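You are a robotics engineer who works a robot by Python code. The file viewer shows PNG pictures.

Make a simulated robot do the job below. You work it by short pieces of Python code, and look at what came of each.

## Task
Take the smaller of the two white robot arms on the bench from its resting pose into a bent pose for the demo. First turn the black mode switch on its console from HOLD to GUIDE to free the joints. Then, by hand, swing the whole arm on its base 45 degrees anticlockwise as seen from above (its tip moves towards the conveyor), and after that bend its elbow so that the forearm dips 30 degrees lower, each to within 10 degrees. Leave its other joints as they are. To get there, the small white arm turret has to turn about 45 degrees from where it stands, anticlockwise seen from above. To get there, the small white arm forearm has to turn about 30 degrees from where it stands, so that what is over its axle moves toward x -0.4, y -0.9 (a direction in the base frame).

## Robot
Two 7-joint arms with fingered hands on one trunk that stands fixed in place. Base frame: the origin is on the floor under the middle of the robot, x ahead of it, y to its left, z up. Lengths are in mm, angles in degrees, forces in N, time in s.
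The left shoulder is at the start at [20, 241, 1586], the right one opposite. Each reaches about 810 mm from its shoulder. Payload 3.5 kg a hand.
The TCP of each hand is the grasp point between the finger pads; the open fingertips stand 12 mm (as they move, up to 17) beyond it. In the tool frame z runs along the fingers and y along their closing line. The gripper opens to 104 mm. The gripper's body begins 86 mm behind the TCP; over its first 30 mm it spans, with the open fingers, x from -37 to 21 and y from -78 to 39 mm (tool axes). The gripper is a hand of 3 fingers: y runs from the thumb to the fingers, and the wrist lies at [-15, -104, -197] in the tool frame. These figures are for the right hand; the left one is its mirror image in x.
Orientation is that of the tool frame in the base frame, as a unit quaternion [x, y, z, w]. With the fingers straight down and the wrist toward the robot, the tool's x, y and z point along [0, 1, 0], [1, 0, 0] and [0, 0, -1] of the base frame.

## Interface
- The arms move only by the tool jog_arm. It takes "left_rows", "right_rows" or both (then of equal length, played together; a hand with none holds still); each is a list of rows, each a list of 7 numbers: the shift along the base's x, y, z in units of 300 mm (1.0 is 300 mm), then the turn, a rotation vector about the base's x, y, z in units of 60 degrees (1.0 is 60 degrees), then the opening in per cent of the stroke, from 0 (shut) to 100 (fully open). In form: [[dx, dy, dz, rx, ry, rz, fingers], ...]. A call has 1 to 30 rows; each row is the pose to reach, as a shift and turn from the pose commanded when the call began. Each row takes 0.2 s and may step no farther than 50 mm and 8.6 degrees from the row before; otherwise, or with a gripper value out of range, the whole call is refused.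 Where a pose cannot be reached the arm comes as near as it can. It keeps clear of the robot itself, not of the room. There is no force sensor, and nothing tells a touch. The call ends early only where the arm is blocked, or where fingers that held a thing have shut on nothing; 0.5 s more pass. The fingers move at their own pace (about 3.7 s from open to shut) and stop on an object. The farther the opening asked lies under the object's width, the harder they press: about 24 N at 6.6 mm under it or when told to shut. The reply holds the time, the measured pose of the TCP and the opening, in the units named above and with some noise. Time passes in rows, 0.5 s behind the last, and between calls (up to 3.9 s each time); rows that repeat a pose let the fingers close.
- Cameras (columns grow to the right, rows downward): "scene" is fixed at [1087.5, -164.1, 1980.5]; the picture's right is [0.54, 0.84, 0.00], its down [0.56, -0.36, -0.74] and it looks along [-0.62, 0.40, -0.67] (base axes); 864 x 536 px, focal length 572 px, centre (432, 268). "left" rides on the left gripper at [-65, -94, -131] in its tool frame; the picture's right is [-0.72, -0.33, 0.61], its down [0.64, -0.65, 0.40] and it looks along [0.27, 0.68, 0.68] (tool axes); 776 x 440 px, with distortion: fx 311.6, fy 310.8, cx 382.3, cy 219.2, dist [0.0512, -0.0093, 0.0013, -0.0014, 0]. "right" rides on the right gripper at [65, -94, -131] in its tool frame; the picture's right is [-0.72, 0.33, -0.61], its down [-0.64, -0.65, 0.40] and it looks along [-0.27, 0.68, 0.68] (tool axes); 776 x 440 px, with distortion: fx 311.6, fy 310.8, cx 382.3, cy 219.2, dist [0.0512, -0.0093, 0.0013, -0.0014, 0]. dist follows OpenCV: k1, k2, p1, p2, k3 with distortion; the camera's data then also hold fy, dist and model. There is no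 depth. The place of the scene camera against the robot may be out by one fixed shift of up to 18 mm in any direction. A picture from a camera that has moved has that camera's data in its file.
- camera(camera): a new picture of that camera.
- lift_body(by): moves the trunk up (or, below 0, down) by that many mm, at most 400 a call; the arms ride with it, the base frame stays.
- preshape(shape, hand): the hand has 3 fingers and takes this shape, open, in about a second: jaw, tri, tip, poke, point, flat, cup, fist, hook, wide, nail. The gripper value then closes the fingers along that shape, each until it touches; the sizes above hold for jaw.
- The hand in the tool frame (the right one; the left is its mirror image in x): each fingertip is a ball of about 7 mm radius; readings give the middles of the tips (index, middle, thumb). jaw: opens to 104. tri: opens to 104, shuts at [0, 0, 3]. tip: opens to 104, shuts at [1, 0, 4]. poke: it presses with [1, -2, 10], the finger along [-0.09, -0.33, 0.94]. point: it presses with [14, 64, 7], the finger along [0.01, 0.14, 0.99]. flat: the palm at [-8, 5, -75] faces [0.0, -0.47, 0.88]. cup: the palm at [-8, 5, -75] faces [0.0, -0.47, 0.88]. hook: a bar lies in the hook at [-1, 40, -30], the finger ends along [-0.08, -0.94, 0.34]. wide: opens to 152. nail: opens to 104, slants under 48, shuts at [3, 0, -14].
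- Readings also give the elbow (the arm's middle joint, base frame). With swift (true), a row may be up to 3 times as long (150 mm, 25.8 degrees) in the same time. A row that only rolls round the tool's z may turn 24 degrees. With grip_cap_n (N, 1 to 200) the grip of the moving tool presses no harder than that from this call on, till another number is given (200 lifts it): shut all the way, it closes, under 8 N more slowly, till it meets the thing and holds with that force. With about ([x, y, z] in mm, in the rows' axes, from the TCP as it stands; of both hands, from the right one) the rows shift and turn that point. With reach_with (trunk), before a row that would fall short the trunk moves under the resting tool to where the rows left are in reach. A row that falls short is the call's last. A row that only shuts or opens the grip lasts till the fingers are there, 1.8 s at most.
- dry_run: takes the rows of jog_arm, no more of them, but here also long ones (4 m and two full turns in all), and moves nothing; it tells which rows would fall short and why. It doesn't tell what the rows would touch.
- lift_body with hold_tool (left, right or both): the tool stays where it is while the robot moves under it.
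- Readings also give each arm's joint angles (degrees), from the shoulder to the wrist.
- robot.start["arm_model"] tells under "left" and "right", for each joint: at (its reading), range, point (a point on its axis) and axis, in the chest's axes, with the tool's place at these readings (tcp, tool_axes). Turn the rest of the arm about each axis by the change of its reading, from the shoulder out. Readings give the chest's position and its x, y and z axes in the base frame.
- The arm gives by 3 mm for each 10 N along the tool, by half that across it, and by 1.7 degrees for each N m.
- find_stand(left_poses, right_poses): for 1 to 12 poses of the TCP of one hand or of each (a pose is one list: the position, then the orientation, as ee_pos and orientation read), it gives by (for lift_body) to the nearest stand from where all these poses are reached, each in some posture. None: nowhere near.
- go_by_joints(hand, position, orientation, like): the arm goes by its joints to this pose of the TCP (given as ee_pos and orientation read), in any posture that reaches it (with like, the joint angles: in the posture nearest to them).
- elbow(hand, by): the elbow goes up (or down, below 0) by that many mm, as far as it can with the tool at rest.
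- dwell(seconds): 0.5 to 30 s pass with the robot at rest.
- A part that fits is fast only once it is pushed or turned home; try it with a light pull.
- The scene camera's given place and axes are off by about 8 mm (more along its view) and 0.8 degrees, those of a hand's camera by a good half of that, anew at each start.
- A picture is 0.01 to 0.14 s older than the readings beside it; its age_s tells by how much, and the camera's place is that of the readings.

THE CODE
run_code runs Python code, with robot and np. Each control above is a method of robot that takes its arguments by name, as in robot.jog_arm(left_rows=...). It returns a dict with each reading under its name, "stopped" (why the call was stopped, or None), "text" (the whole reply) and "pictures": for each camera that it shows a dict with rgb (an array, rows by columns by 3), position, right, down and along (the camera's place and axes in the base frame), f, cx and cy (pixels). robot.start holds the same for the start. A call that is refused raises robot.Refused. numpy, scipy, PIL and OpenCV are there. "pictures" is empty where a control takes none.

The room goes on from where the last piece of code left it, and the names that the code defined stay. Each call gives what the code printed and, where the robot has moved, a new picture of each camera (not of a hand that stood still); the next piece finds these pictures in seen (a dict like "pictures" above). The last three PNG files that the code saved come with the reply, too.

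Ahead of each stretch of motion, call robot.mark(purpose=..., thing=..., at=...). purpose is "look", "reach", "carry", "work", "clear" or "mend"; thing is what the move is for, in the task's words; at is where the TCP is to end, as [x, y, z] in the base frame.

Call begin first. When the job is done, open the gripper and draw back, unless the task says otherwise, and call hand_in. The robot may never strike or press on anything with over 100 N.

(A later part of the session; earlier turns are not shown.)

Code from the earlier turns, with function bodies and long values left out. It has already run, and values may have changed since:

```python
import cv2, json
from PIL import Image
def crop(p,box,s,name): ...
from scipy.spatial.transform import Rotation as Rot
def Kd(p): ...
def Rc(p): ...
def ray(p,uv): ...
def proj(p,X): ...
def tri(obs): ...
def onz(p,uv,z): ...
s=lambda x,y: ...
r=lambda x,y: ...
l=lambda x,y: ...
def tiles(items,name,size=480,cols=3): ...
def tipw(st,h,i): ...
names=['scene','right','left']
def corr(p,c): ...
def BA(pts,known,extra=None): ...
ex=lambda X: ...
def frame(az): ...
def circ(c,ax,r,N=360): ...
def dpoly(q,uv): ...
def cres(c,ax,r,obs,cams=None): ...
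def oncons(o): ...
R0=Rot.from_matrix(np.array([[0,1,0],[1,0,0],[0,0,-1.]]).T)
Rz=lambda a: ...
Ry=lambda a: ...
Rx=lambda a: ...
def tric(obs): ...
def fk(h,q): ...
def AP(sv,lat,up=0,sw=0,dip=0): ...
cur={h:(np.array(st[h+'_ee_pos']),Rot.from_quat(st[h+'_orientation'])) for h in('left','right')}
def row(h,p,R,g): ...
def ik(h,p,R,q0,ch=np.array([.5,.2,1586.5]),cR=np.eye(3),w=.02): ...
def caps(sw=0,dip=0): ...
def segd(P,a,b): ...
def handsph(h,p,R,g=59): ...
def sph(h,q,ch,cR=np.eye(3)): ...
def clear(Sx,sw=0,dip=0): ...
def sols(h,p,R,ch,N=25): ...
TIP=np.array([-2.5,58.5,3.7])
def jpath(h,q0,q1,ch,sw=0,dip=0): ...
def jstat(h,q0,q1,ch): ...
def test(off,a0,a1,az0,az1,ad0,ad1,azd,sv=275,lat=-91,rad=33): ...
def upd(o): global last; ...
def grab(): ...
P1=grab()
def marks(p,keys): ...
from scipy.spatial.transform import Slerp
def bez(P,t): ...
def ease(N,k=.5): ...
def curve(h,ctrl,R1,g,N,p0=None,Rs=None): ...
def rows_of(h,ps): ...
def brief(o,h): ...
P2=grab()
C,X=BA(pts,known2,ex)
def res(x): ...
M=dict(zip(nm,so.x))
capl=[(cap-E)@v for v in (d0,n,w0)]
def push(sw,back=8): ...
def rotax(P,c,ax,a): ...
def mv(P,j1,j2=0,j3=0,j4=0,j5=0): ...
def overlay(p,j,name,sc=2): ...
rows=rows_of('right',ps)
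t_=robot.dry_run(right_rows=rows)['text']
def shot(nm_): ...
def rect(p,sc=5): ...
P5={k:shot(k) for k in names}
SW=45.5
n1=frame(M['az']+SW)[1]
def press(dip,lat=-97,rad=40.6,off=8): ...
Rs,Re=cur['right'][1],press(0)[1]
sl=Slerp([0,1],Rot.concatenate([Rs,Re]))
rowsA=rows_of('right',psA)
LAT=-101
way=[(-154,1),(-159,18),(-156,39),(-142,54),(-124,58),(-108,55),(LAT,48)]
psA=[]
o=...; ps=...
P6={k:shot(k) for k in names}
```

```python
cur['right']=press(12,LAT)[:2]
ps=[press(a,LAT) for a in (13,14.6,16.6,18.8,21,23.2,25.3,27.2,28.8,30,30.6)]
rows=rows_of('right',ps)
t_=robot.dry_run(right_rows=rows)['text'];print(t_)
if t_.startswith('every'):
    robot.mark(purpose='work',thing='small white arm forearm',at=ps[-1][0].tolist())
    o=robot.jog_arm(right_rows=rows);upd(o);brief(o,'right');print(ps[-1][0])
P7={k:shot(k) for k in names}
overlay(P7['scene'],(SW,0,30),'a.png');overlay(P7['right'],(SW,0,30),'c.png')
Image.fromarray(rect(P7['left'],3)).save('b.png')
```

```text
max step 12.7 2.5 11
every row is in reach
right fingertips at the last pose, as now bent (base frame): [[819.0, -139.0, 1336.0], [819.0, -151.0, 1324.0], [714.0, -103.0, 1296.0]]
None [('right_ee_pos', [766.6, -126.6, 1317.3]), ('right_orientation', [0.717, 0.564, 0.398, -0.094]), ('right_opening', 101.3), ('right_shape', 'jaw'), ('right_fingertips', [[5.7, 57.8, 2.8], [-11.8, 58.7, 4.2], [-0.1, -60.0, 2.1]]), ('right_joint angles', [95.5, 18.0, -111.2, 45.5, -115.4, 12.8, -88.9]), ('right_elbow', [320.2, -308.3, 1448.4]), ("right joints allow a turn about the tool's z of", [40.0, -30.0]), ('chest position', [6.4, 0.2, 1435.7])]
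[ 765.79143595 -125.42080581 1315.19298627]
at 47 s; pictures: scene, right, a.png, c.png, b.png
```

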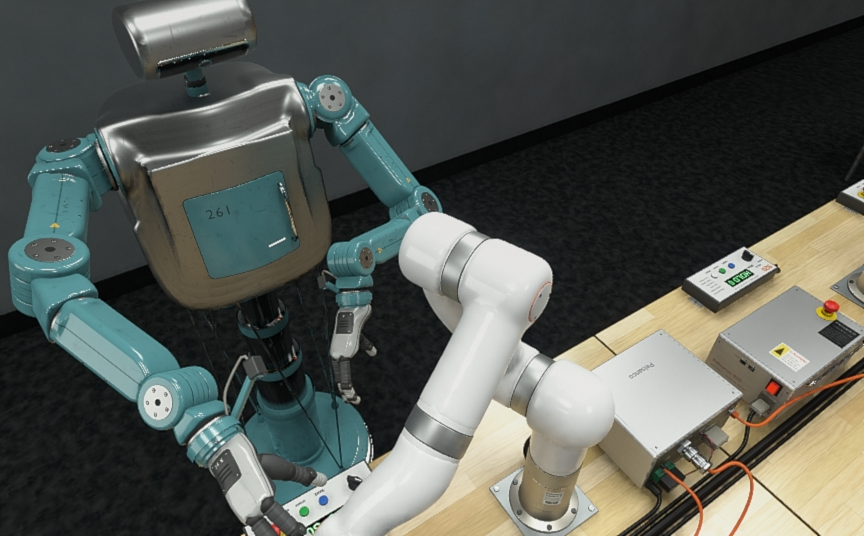

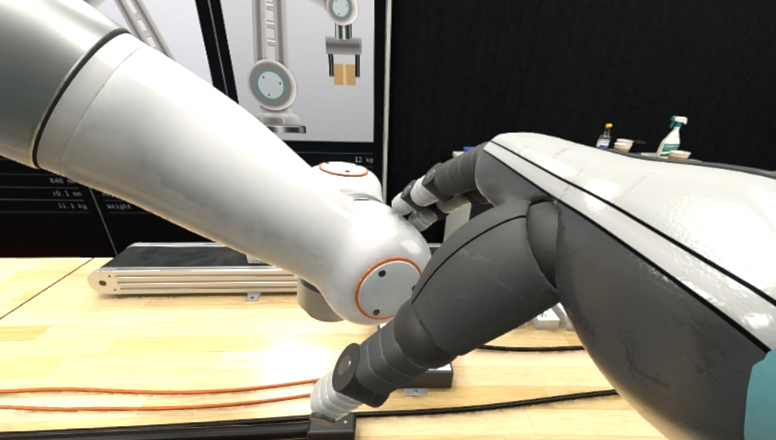

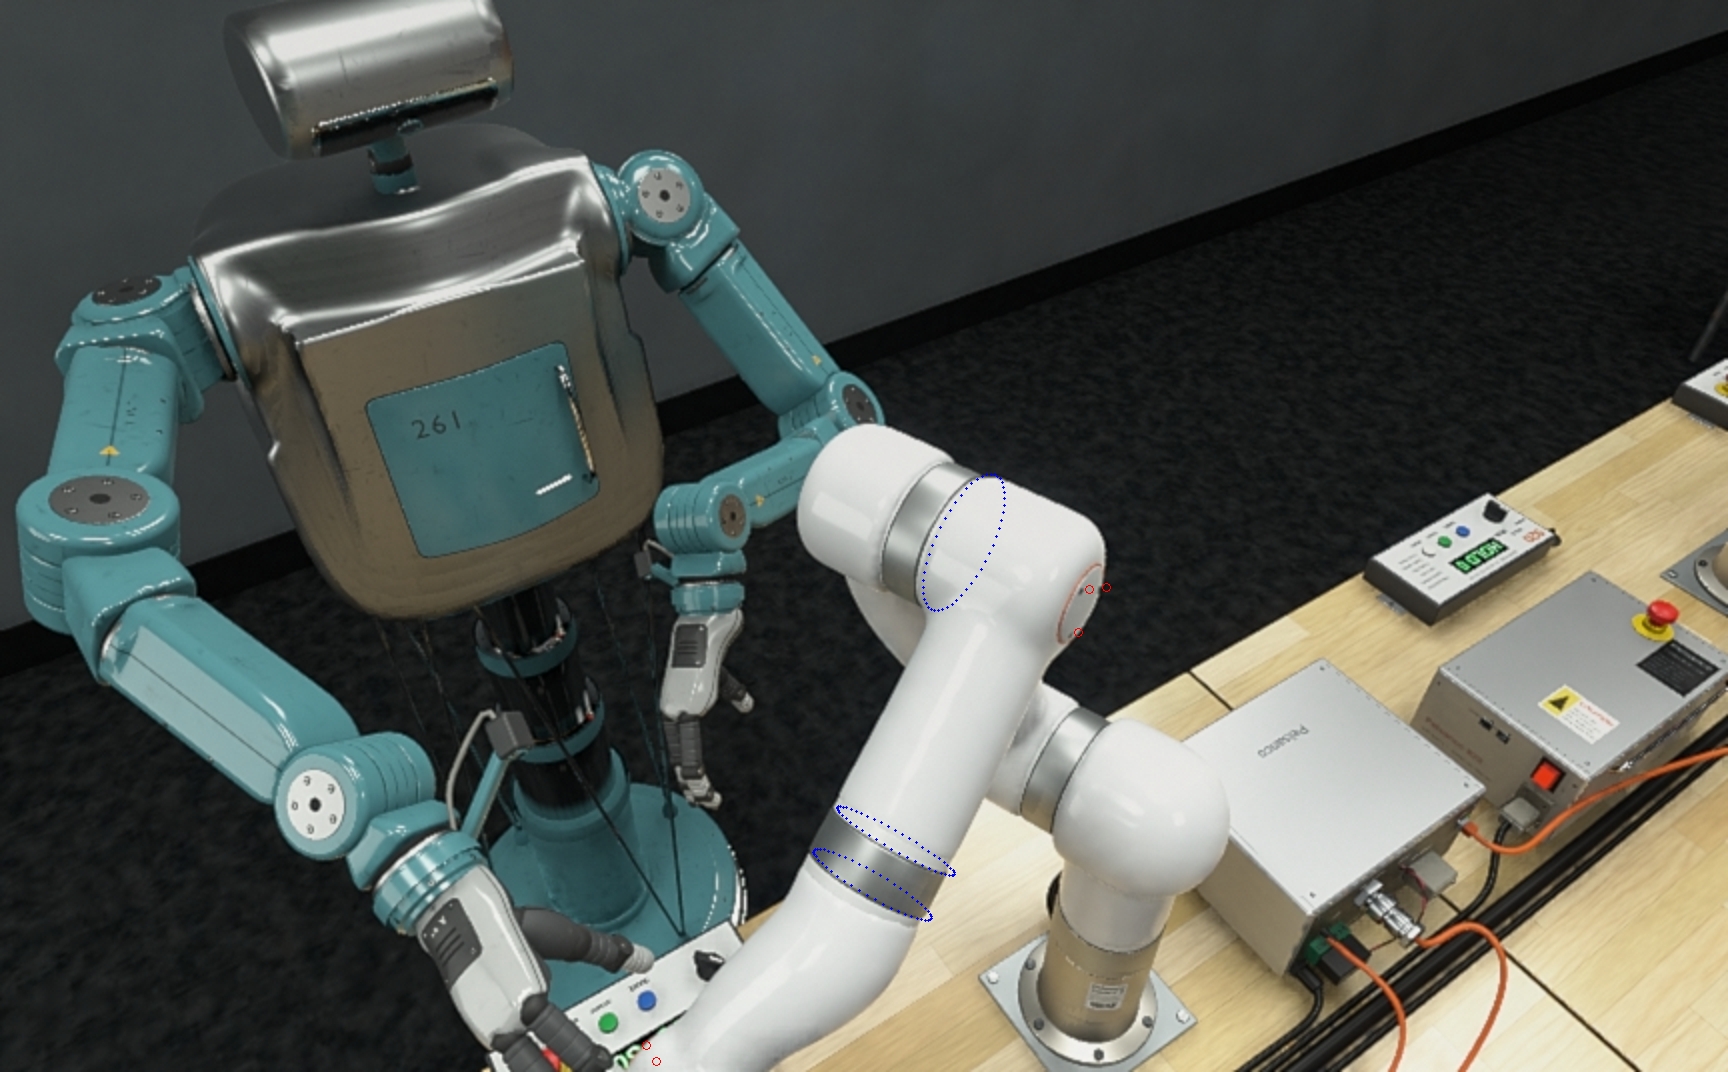

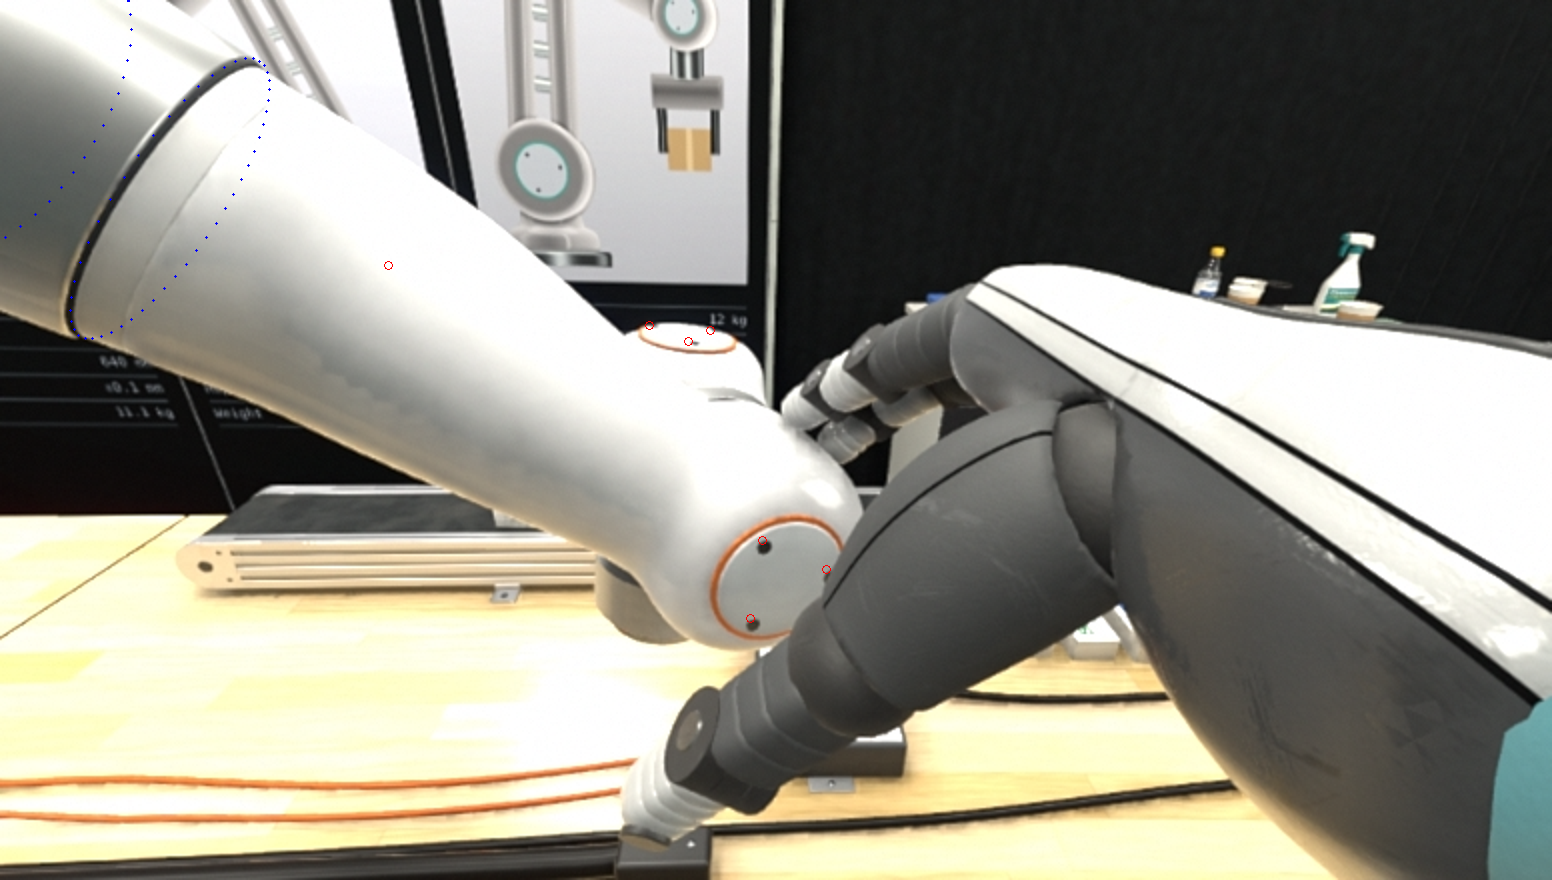

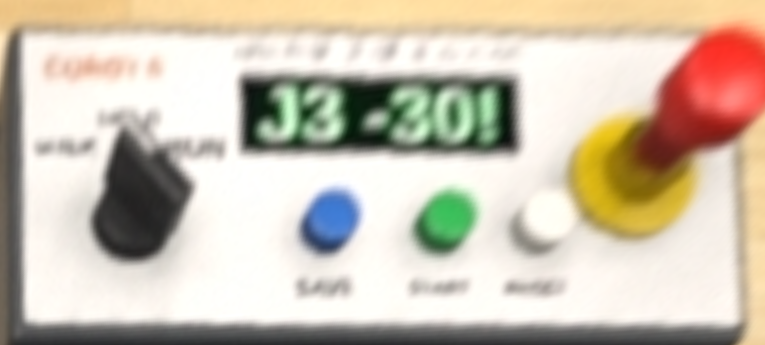

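```python
p0,Rq,_=press(30.6,LAT);cur['right']=(p0,Rq)
up=press(30.6,LAT,41.6)[0]-p0
pe=p0+up*45-n1*180
ps=curve('right',[p0+up*35-n1*8,p0+up*45-n1*80,pe],Rq,100,7)
rows=rows_of('right',ps)
t_=robot.dry_run(right_rows=rows)['text'];print(t_)
if t_.startswith('every'):
    robot.mark(purpose='clear',thing='small white arm forearm',at=pe.tolist())
    o=robot.jog_arm(right_rows=rows);upd(o);brief(o,'right');brief(o,'left')
P8={k:shot(k) for k in names}
overlay(P8['scene'],(SW,0,30),'a.png');overlay(P8['right'],(SW,0,30),'c.png')
Image.fromarray(rect(P8['left'],3)).save('b.png')
for h in('left','right'): print(h,clear(sph(h,np.array(last[h+'_joint angles']),np.array(last['chest position']),np.array(last['chest axes']).T),SW,30))
```

```text
max step 40.4 0.0 7
every row is in reach
right fingertips at the last pose, as now bent (base frame): [[661.0, -232.0, 1368.0], [661.0, -243.0, 1356.0], [555.0, -195.0, 1327.0]]
None [('right_ee_pos', [607.8, -218.2, 1347.7]), ('right_orientation', [0.716, 0.565, 0.398, -0.096]), ('right_opening', 101.3), ('right_shape', 'jaw'), ('right_fingertips', [[6.2, 58.9, 2.2], [-11.8, 58.7, 4.2], [-0.1, -60.0, 2.1]]), ('right_joint angles', [99.1, 58.6, -100.6, 103.9, -145.0, 32.0, -69.2]), ('right_elbow', [204.8, -482.6, 1456.7]), ("right joints allow a turn about the tool's z of", [150.0, -130.0]), ('chest position', [6.2, -0.1, 1434.9])]
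None [('left_ee_pos', [450.8, 71.7, 1098.8]), ('left_orientation', [0.923, 0.355, 0.145, -0.038]), ('left_opening', 95.8), ('left_shape', 'jaw'), ('left_fingertips', [[-6.4, 59.2, 3.2], [11.0, 58.0, 5.0], [0.0, -60.1, 1.1]]), ('left_joint angles', [35.2, 26.0, -52.6, 113.0, 22.2, -74.5, 7.1]), ('left_elbow', [197.0, 348.5, 1215.2]), ('chest position', [6.2, -0.1, 1434.9])]
left 178.77743902088565
right 129.7370128919424
at 53 s; pictures: scene, right, a.png, c.png, b.png
```

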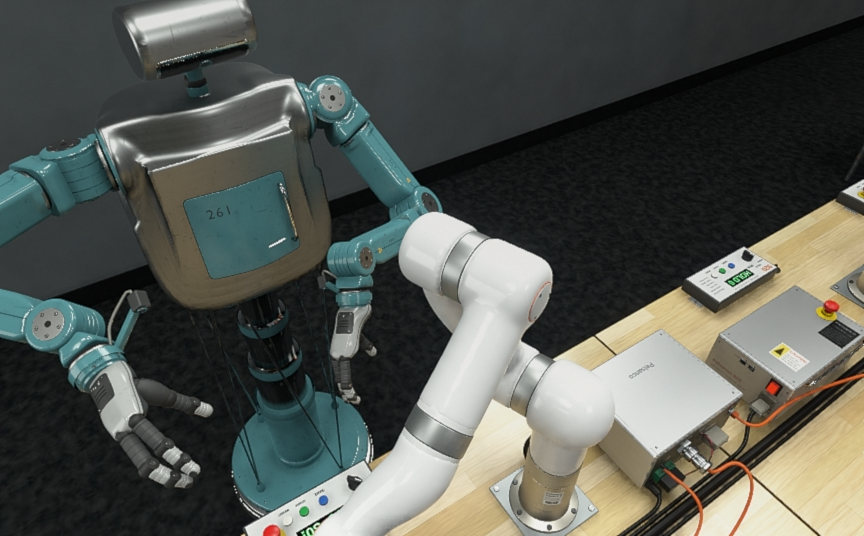

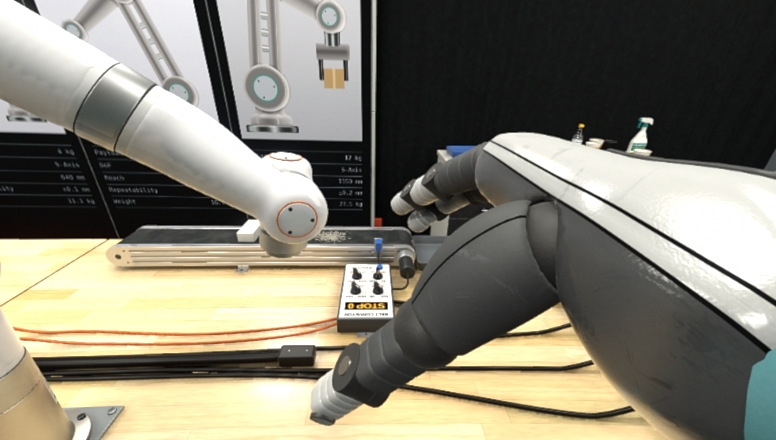

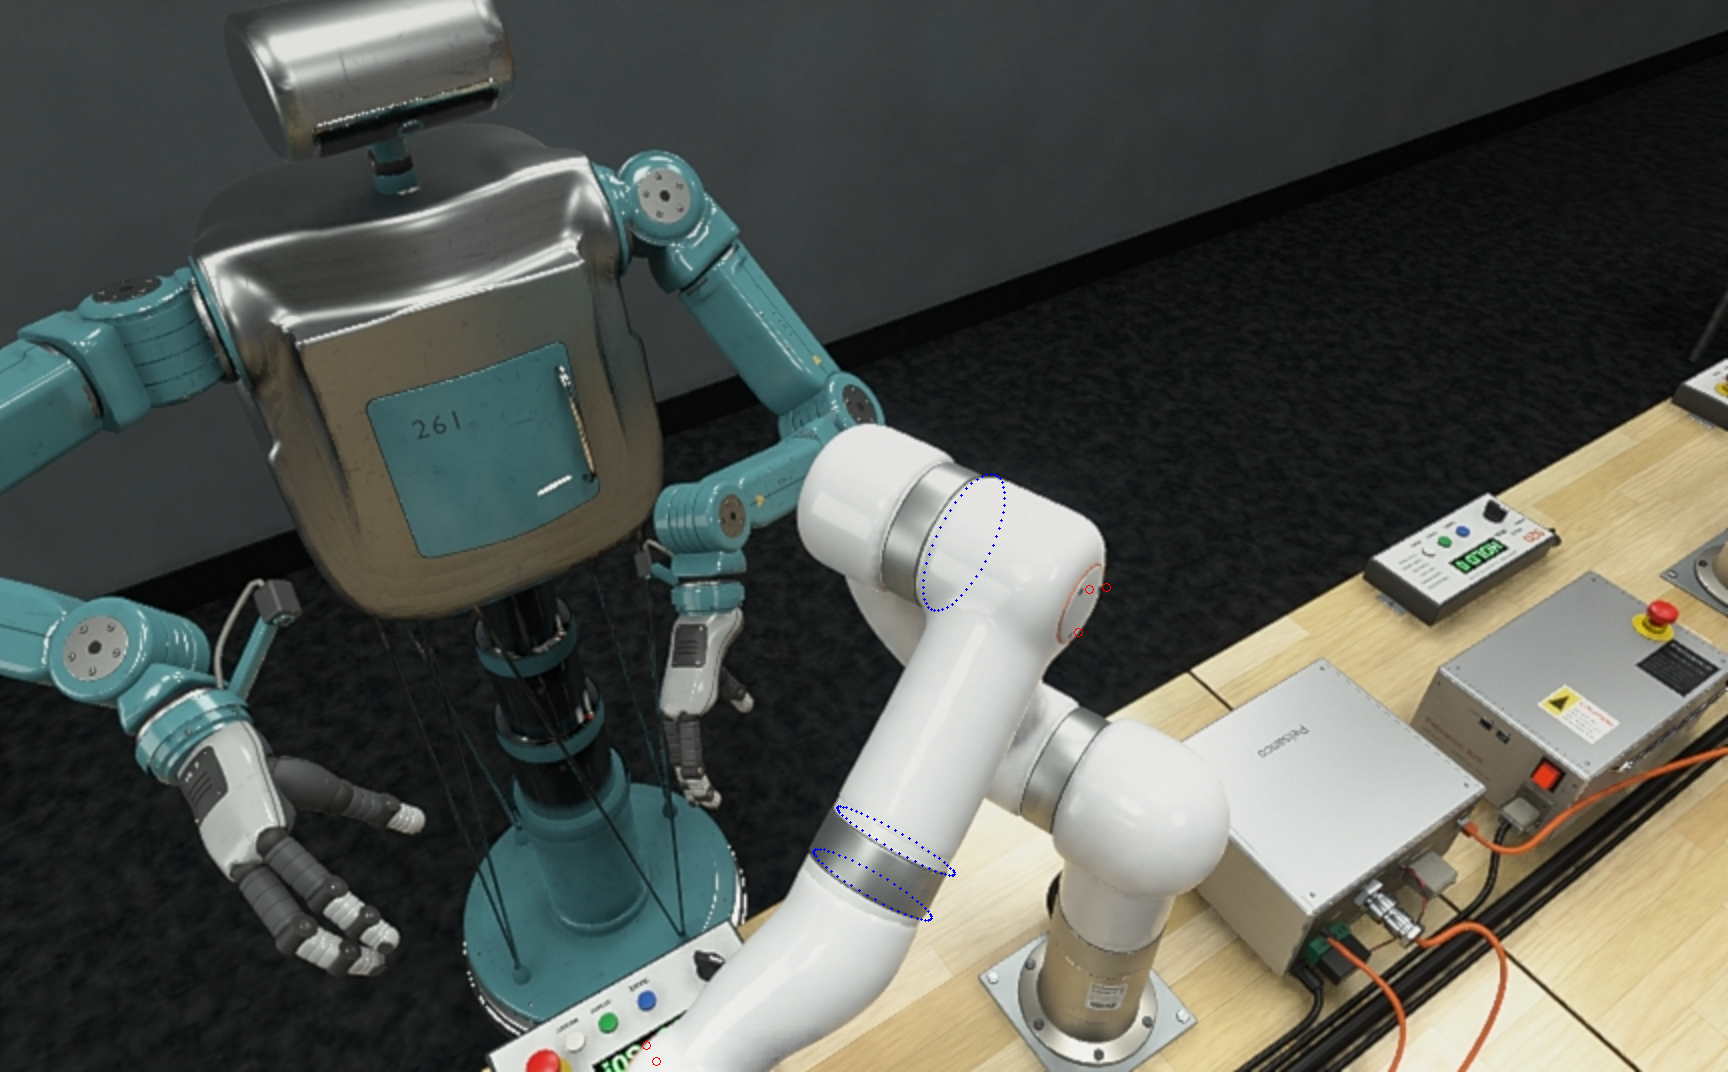

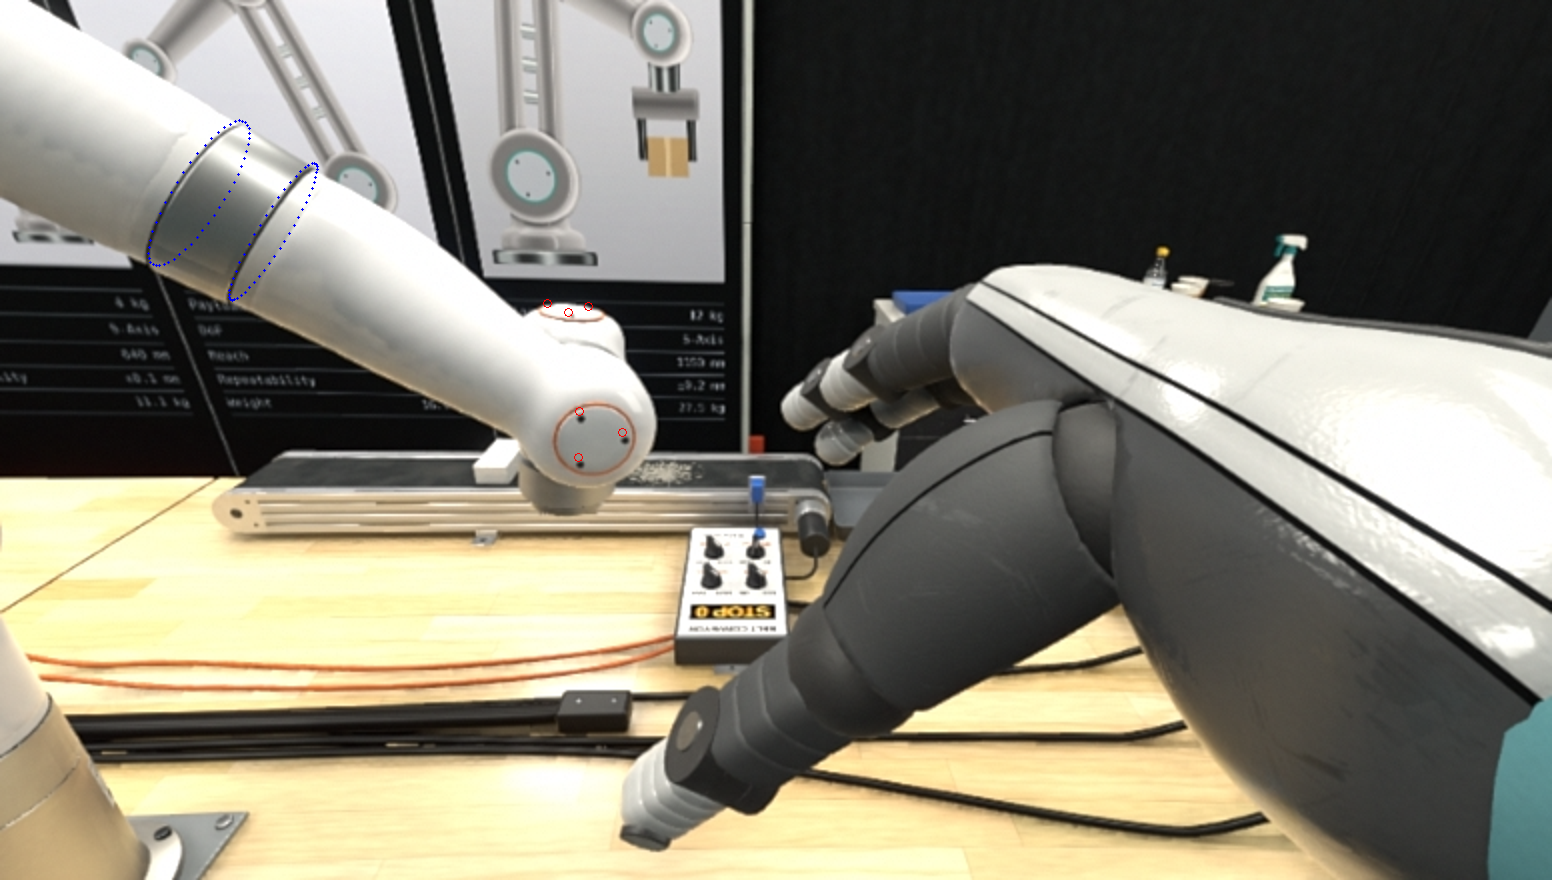

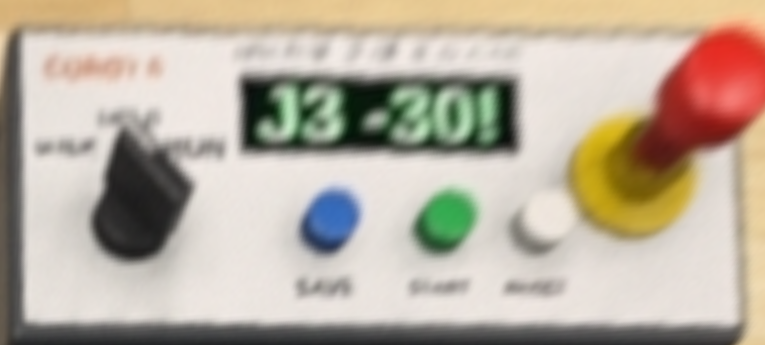

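Request:
hand_in()

```text
Handed in.
```

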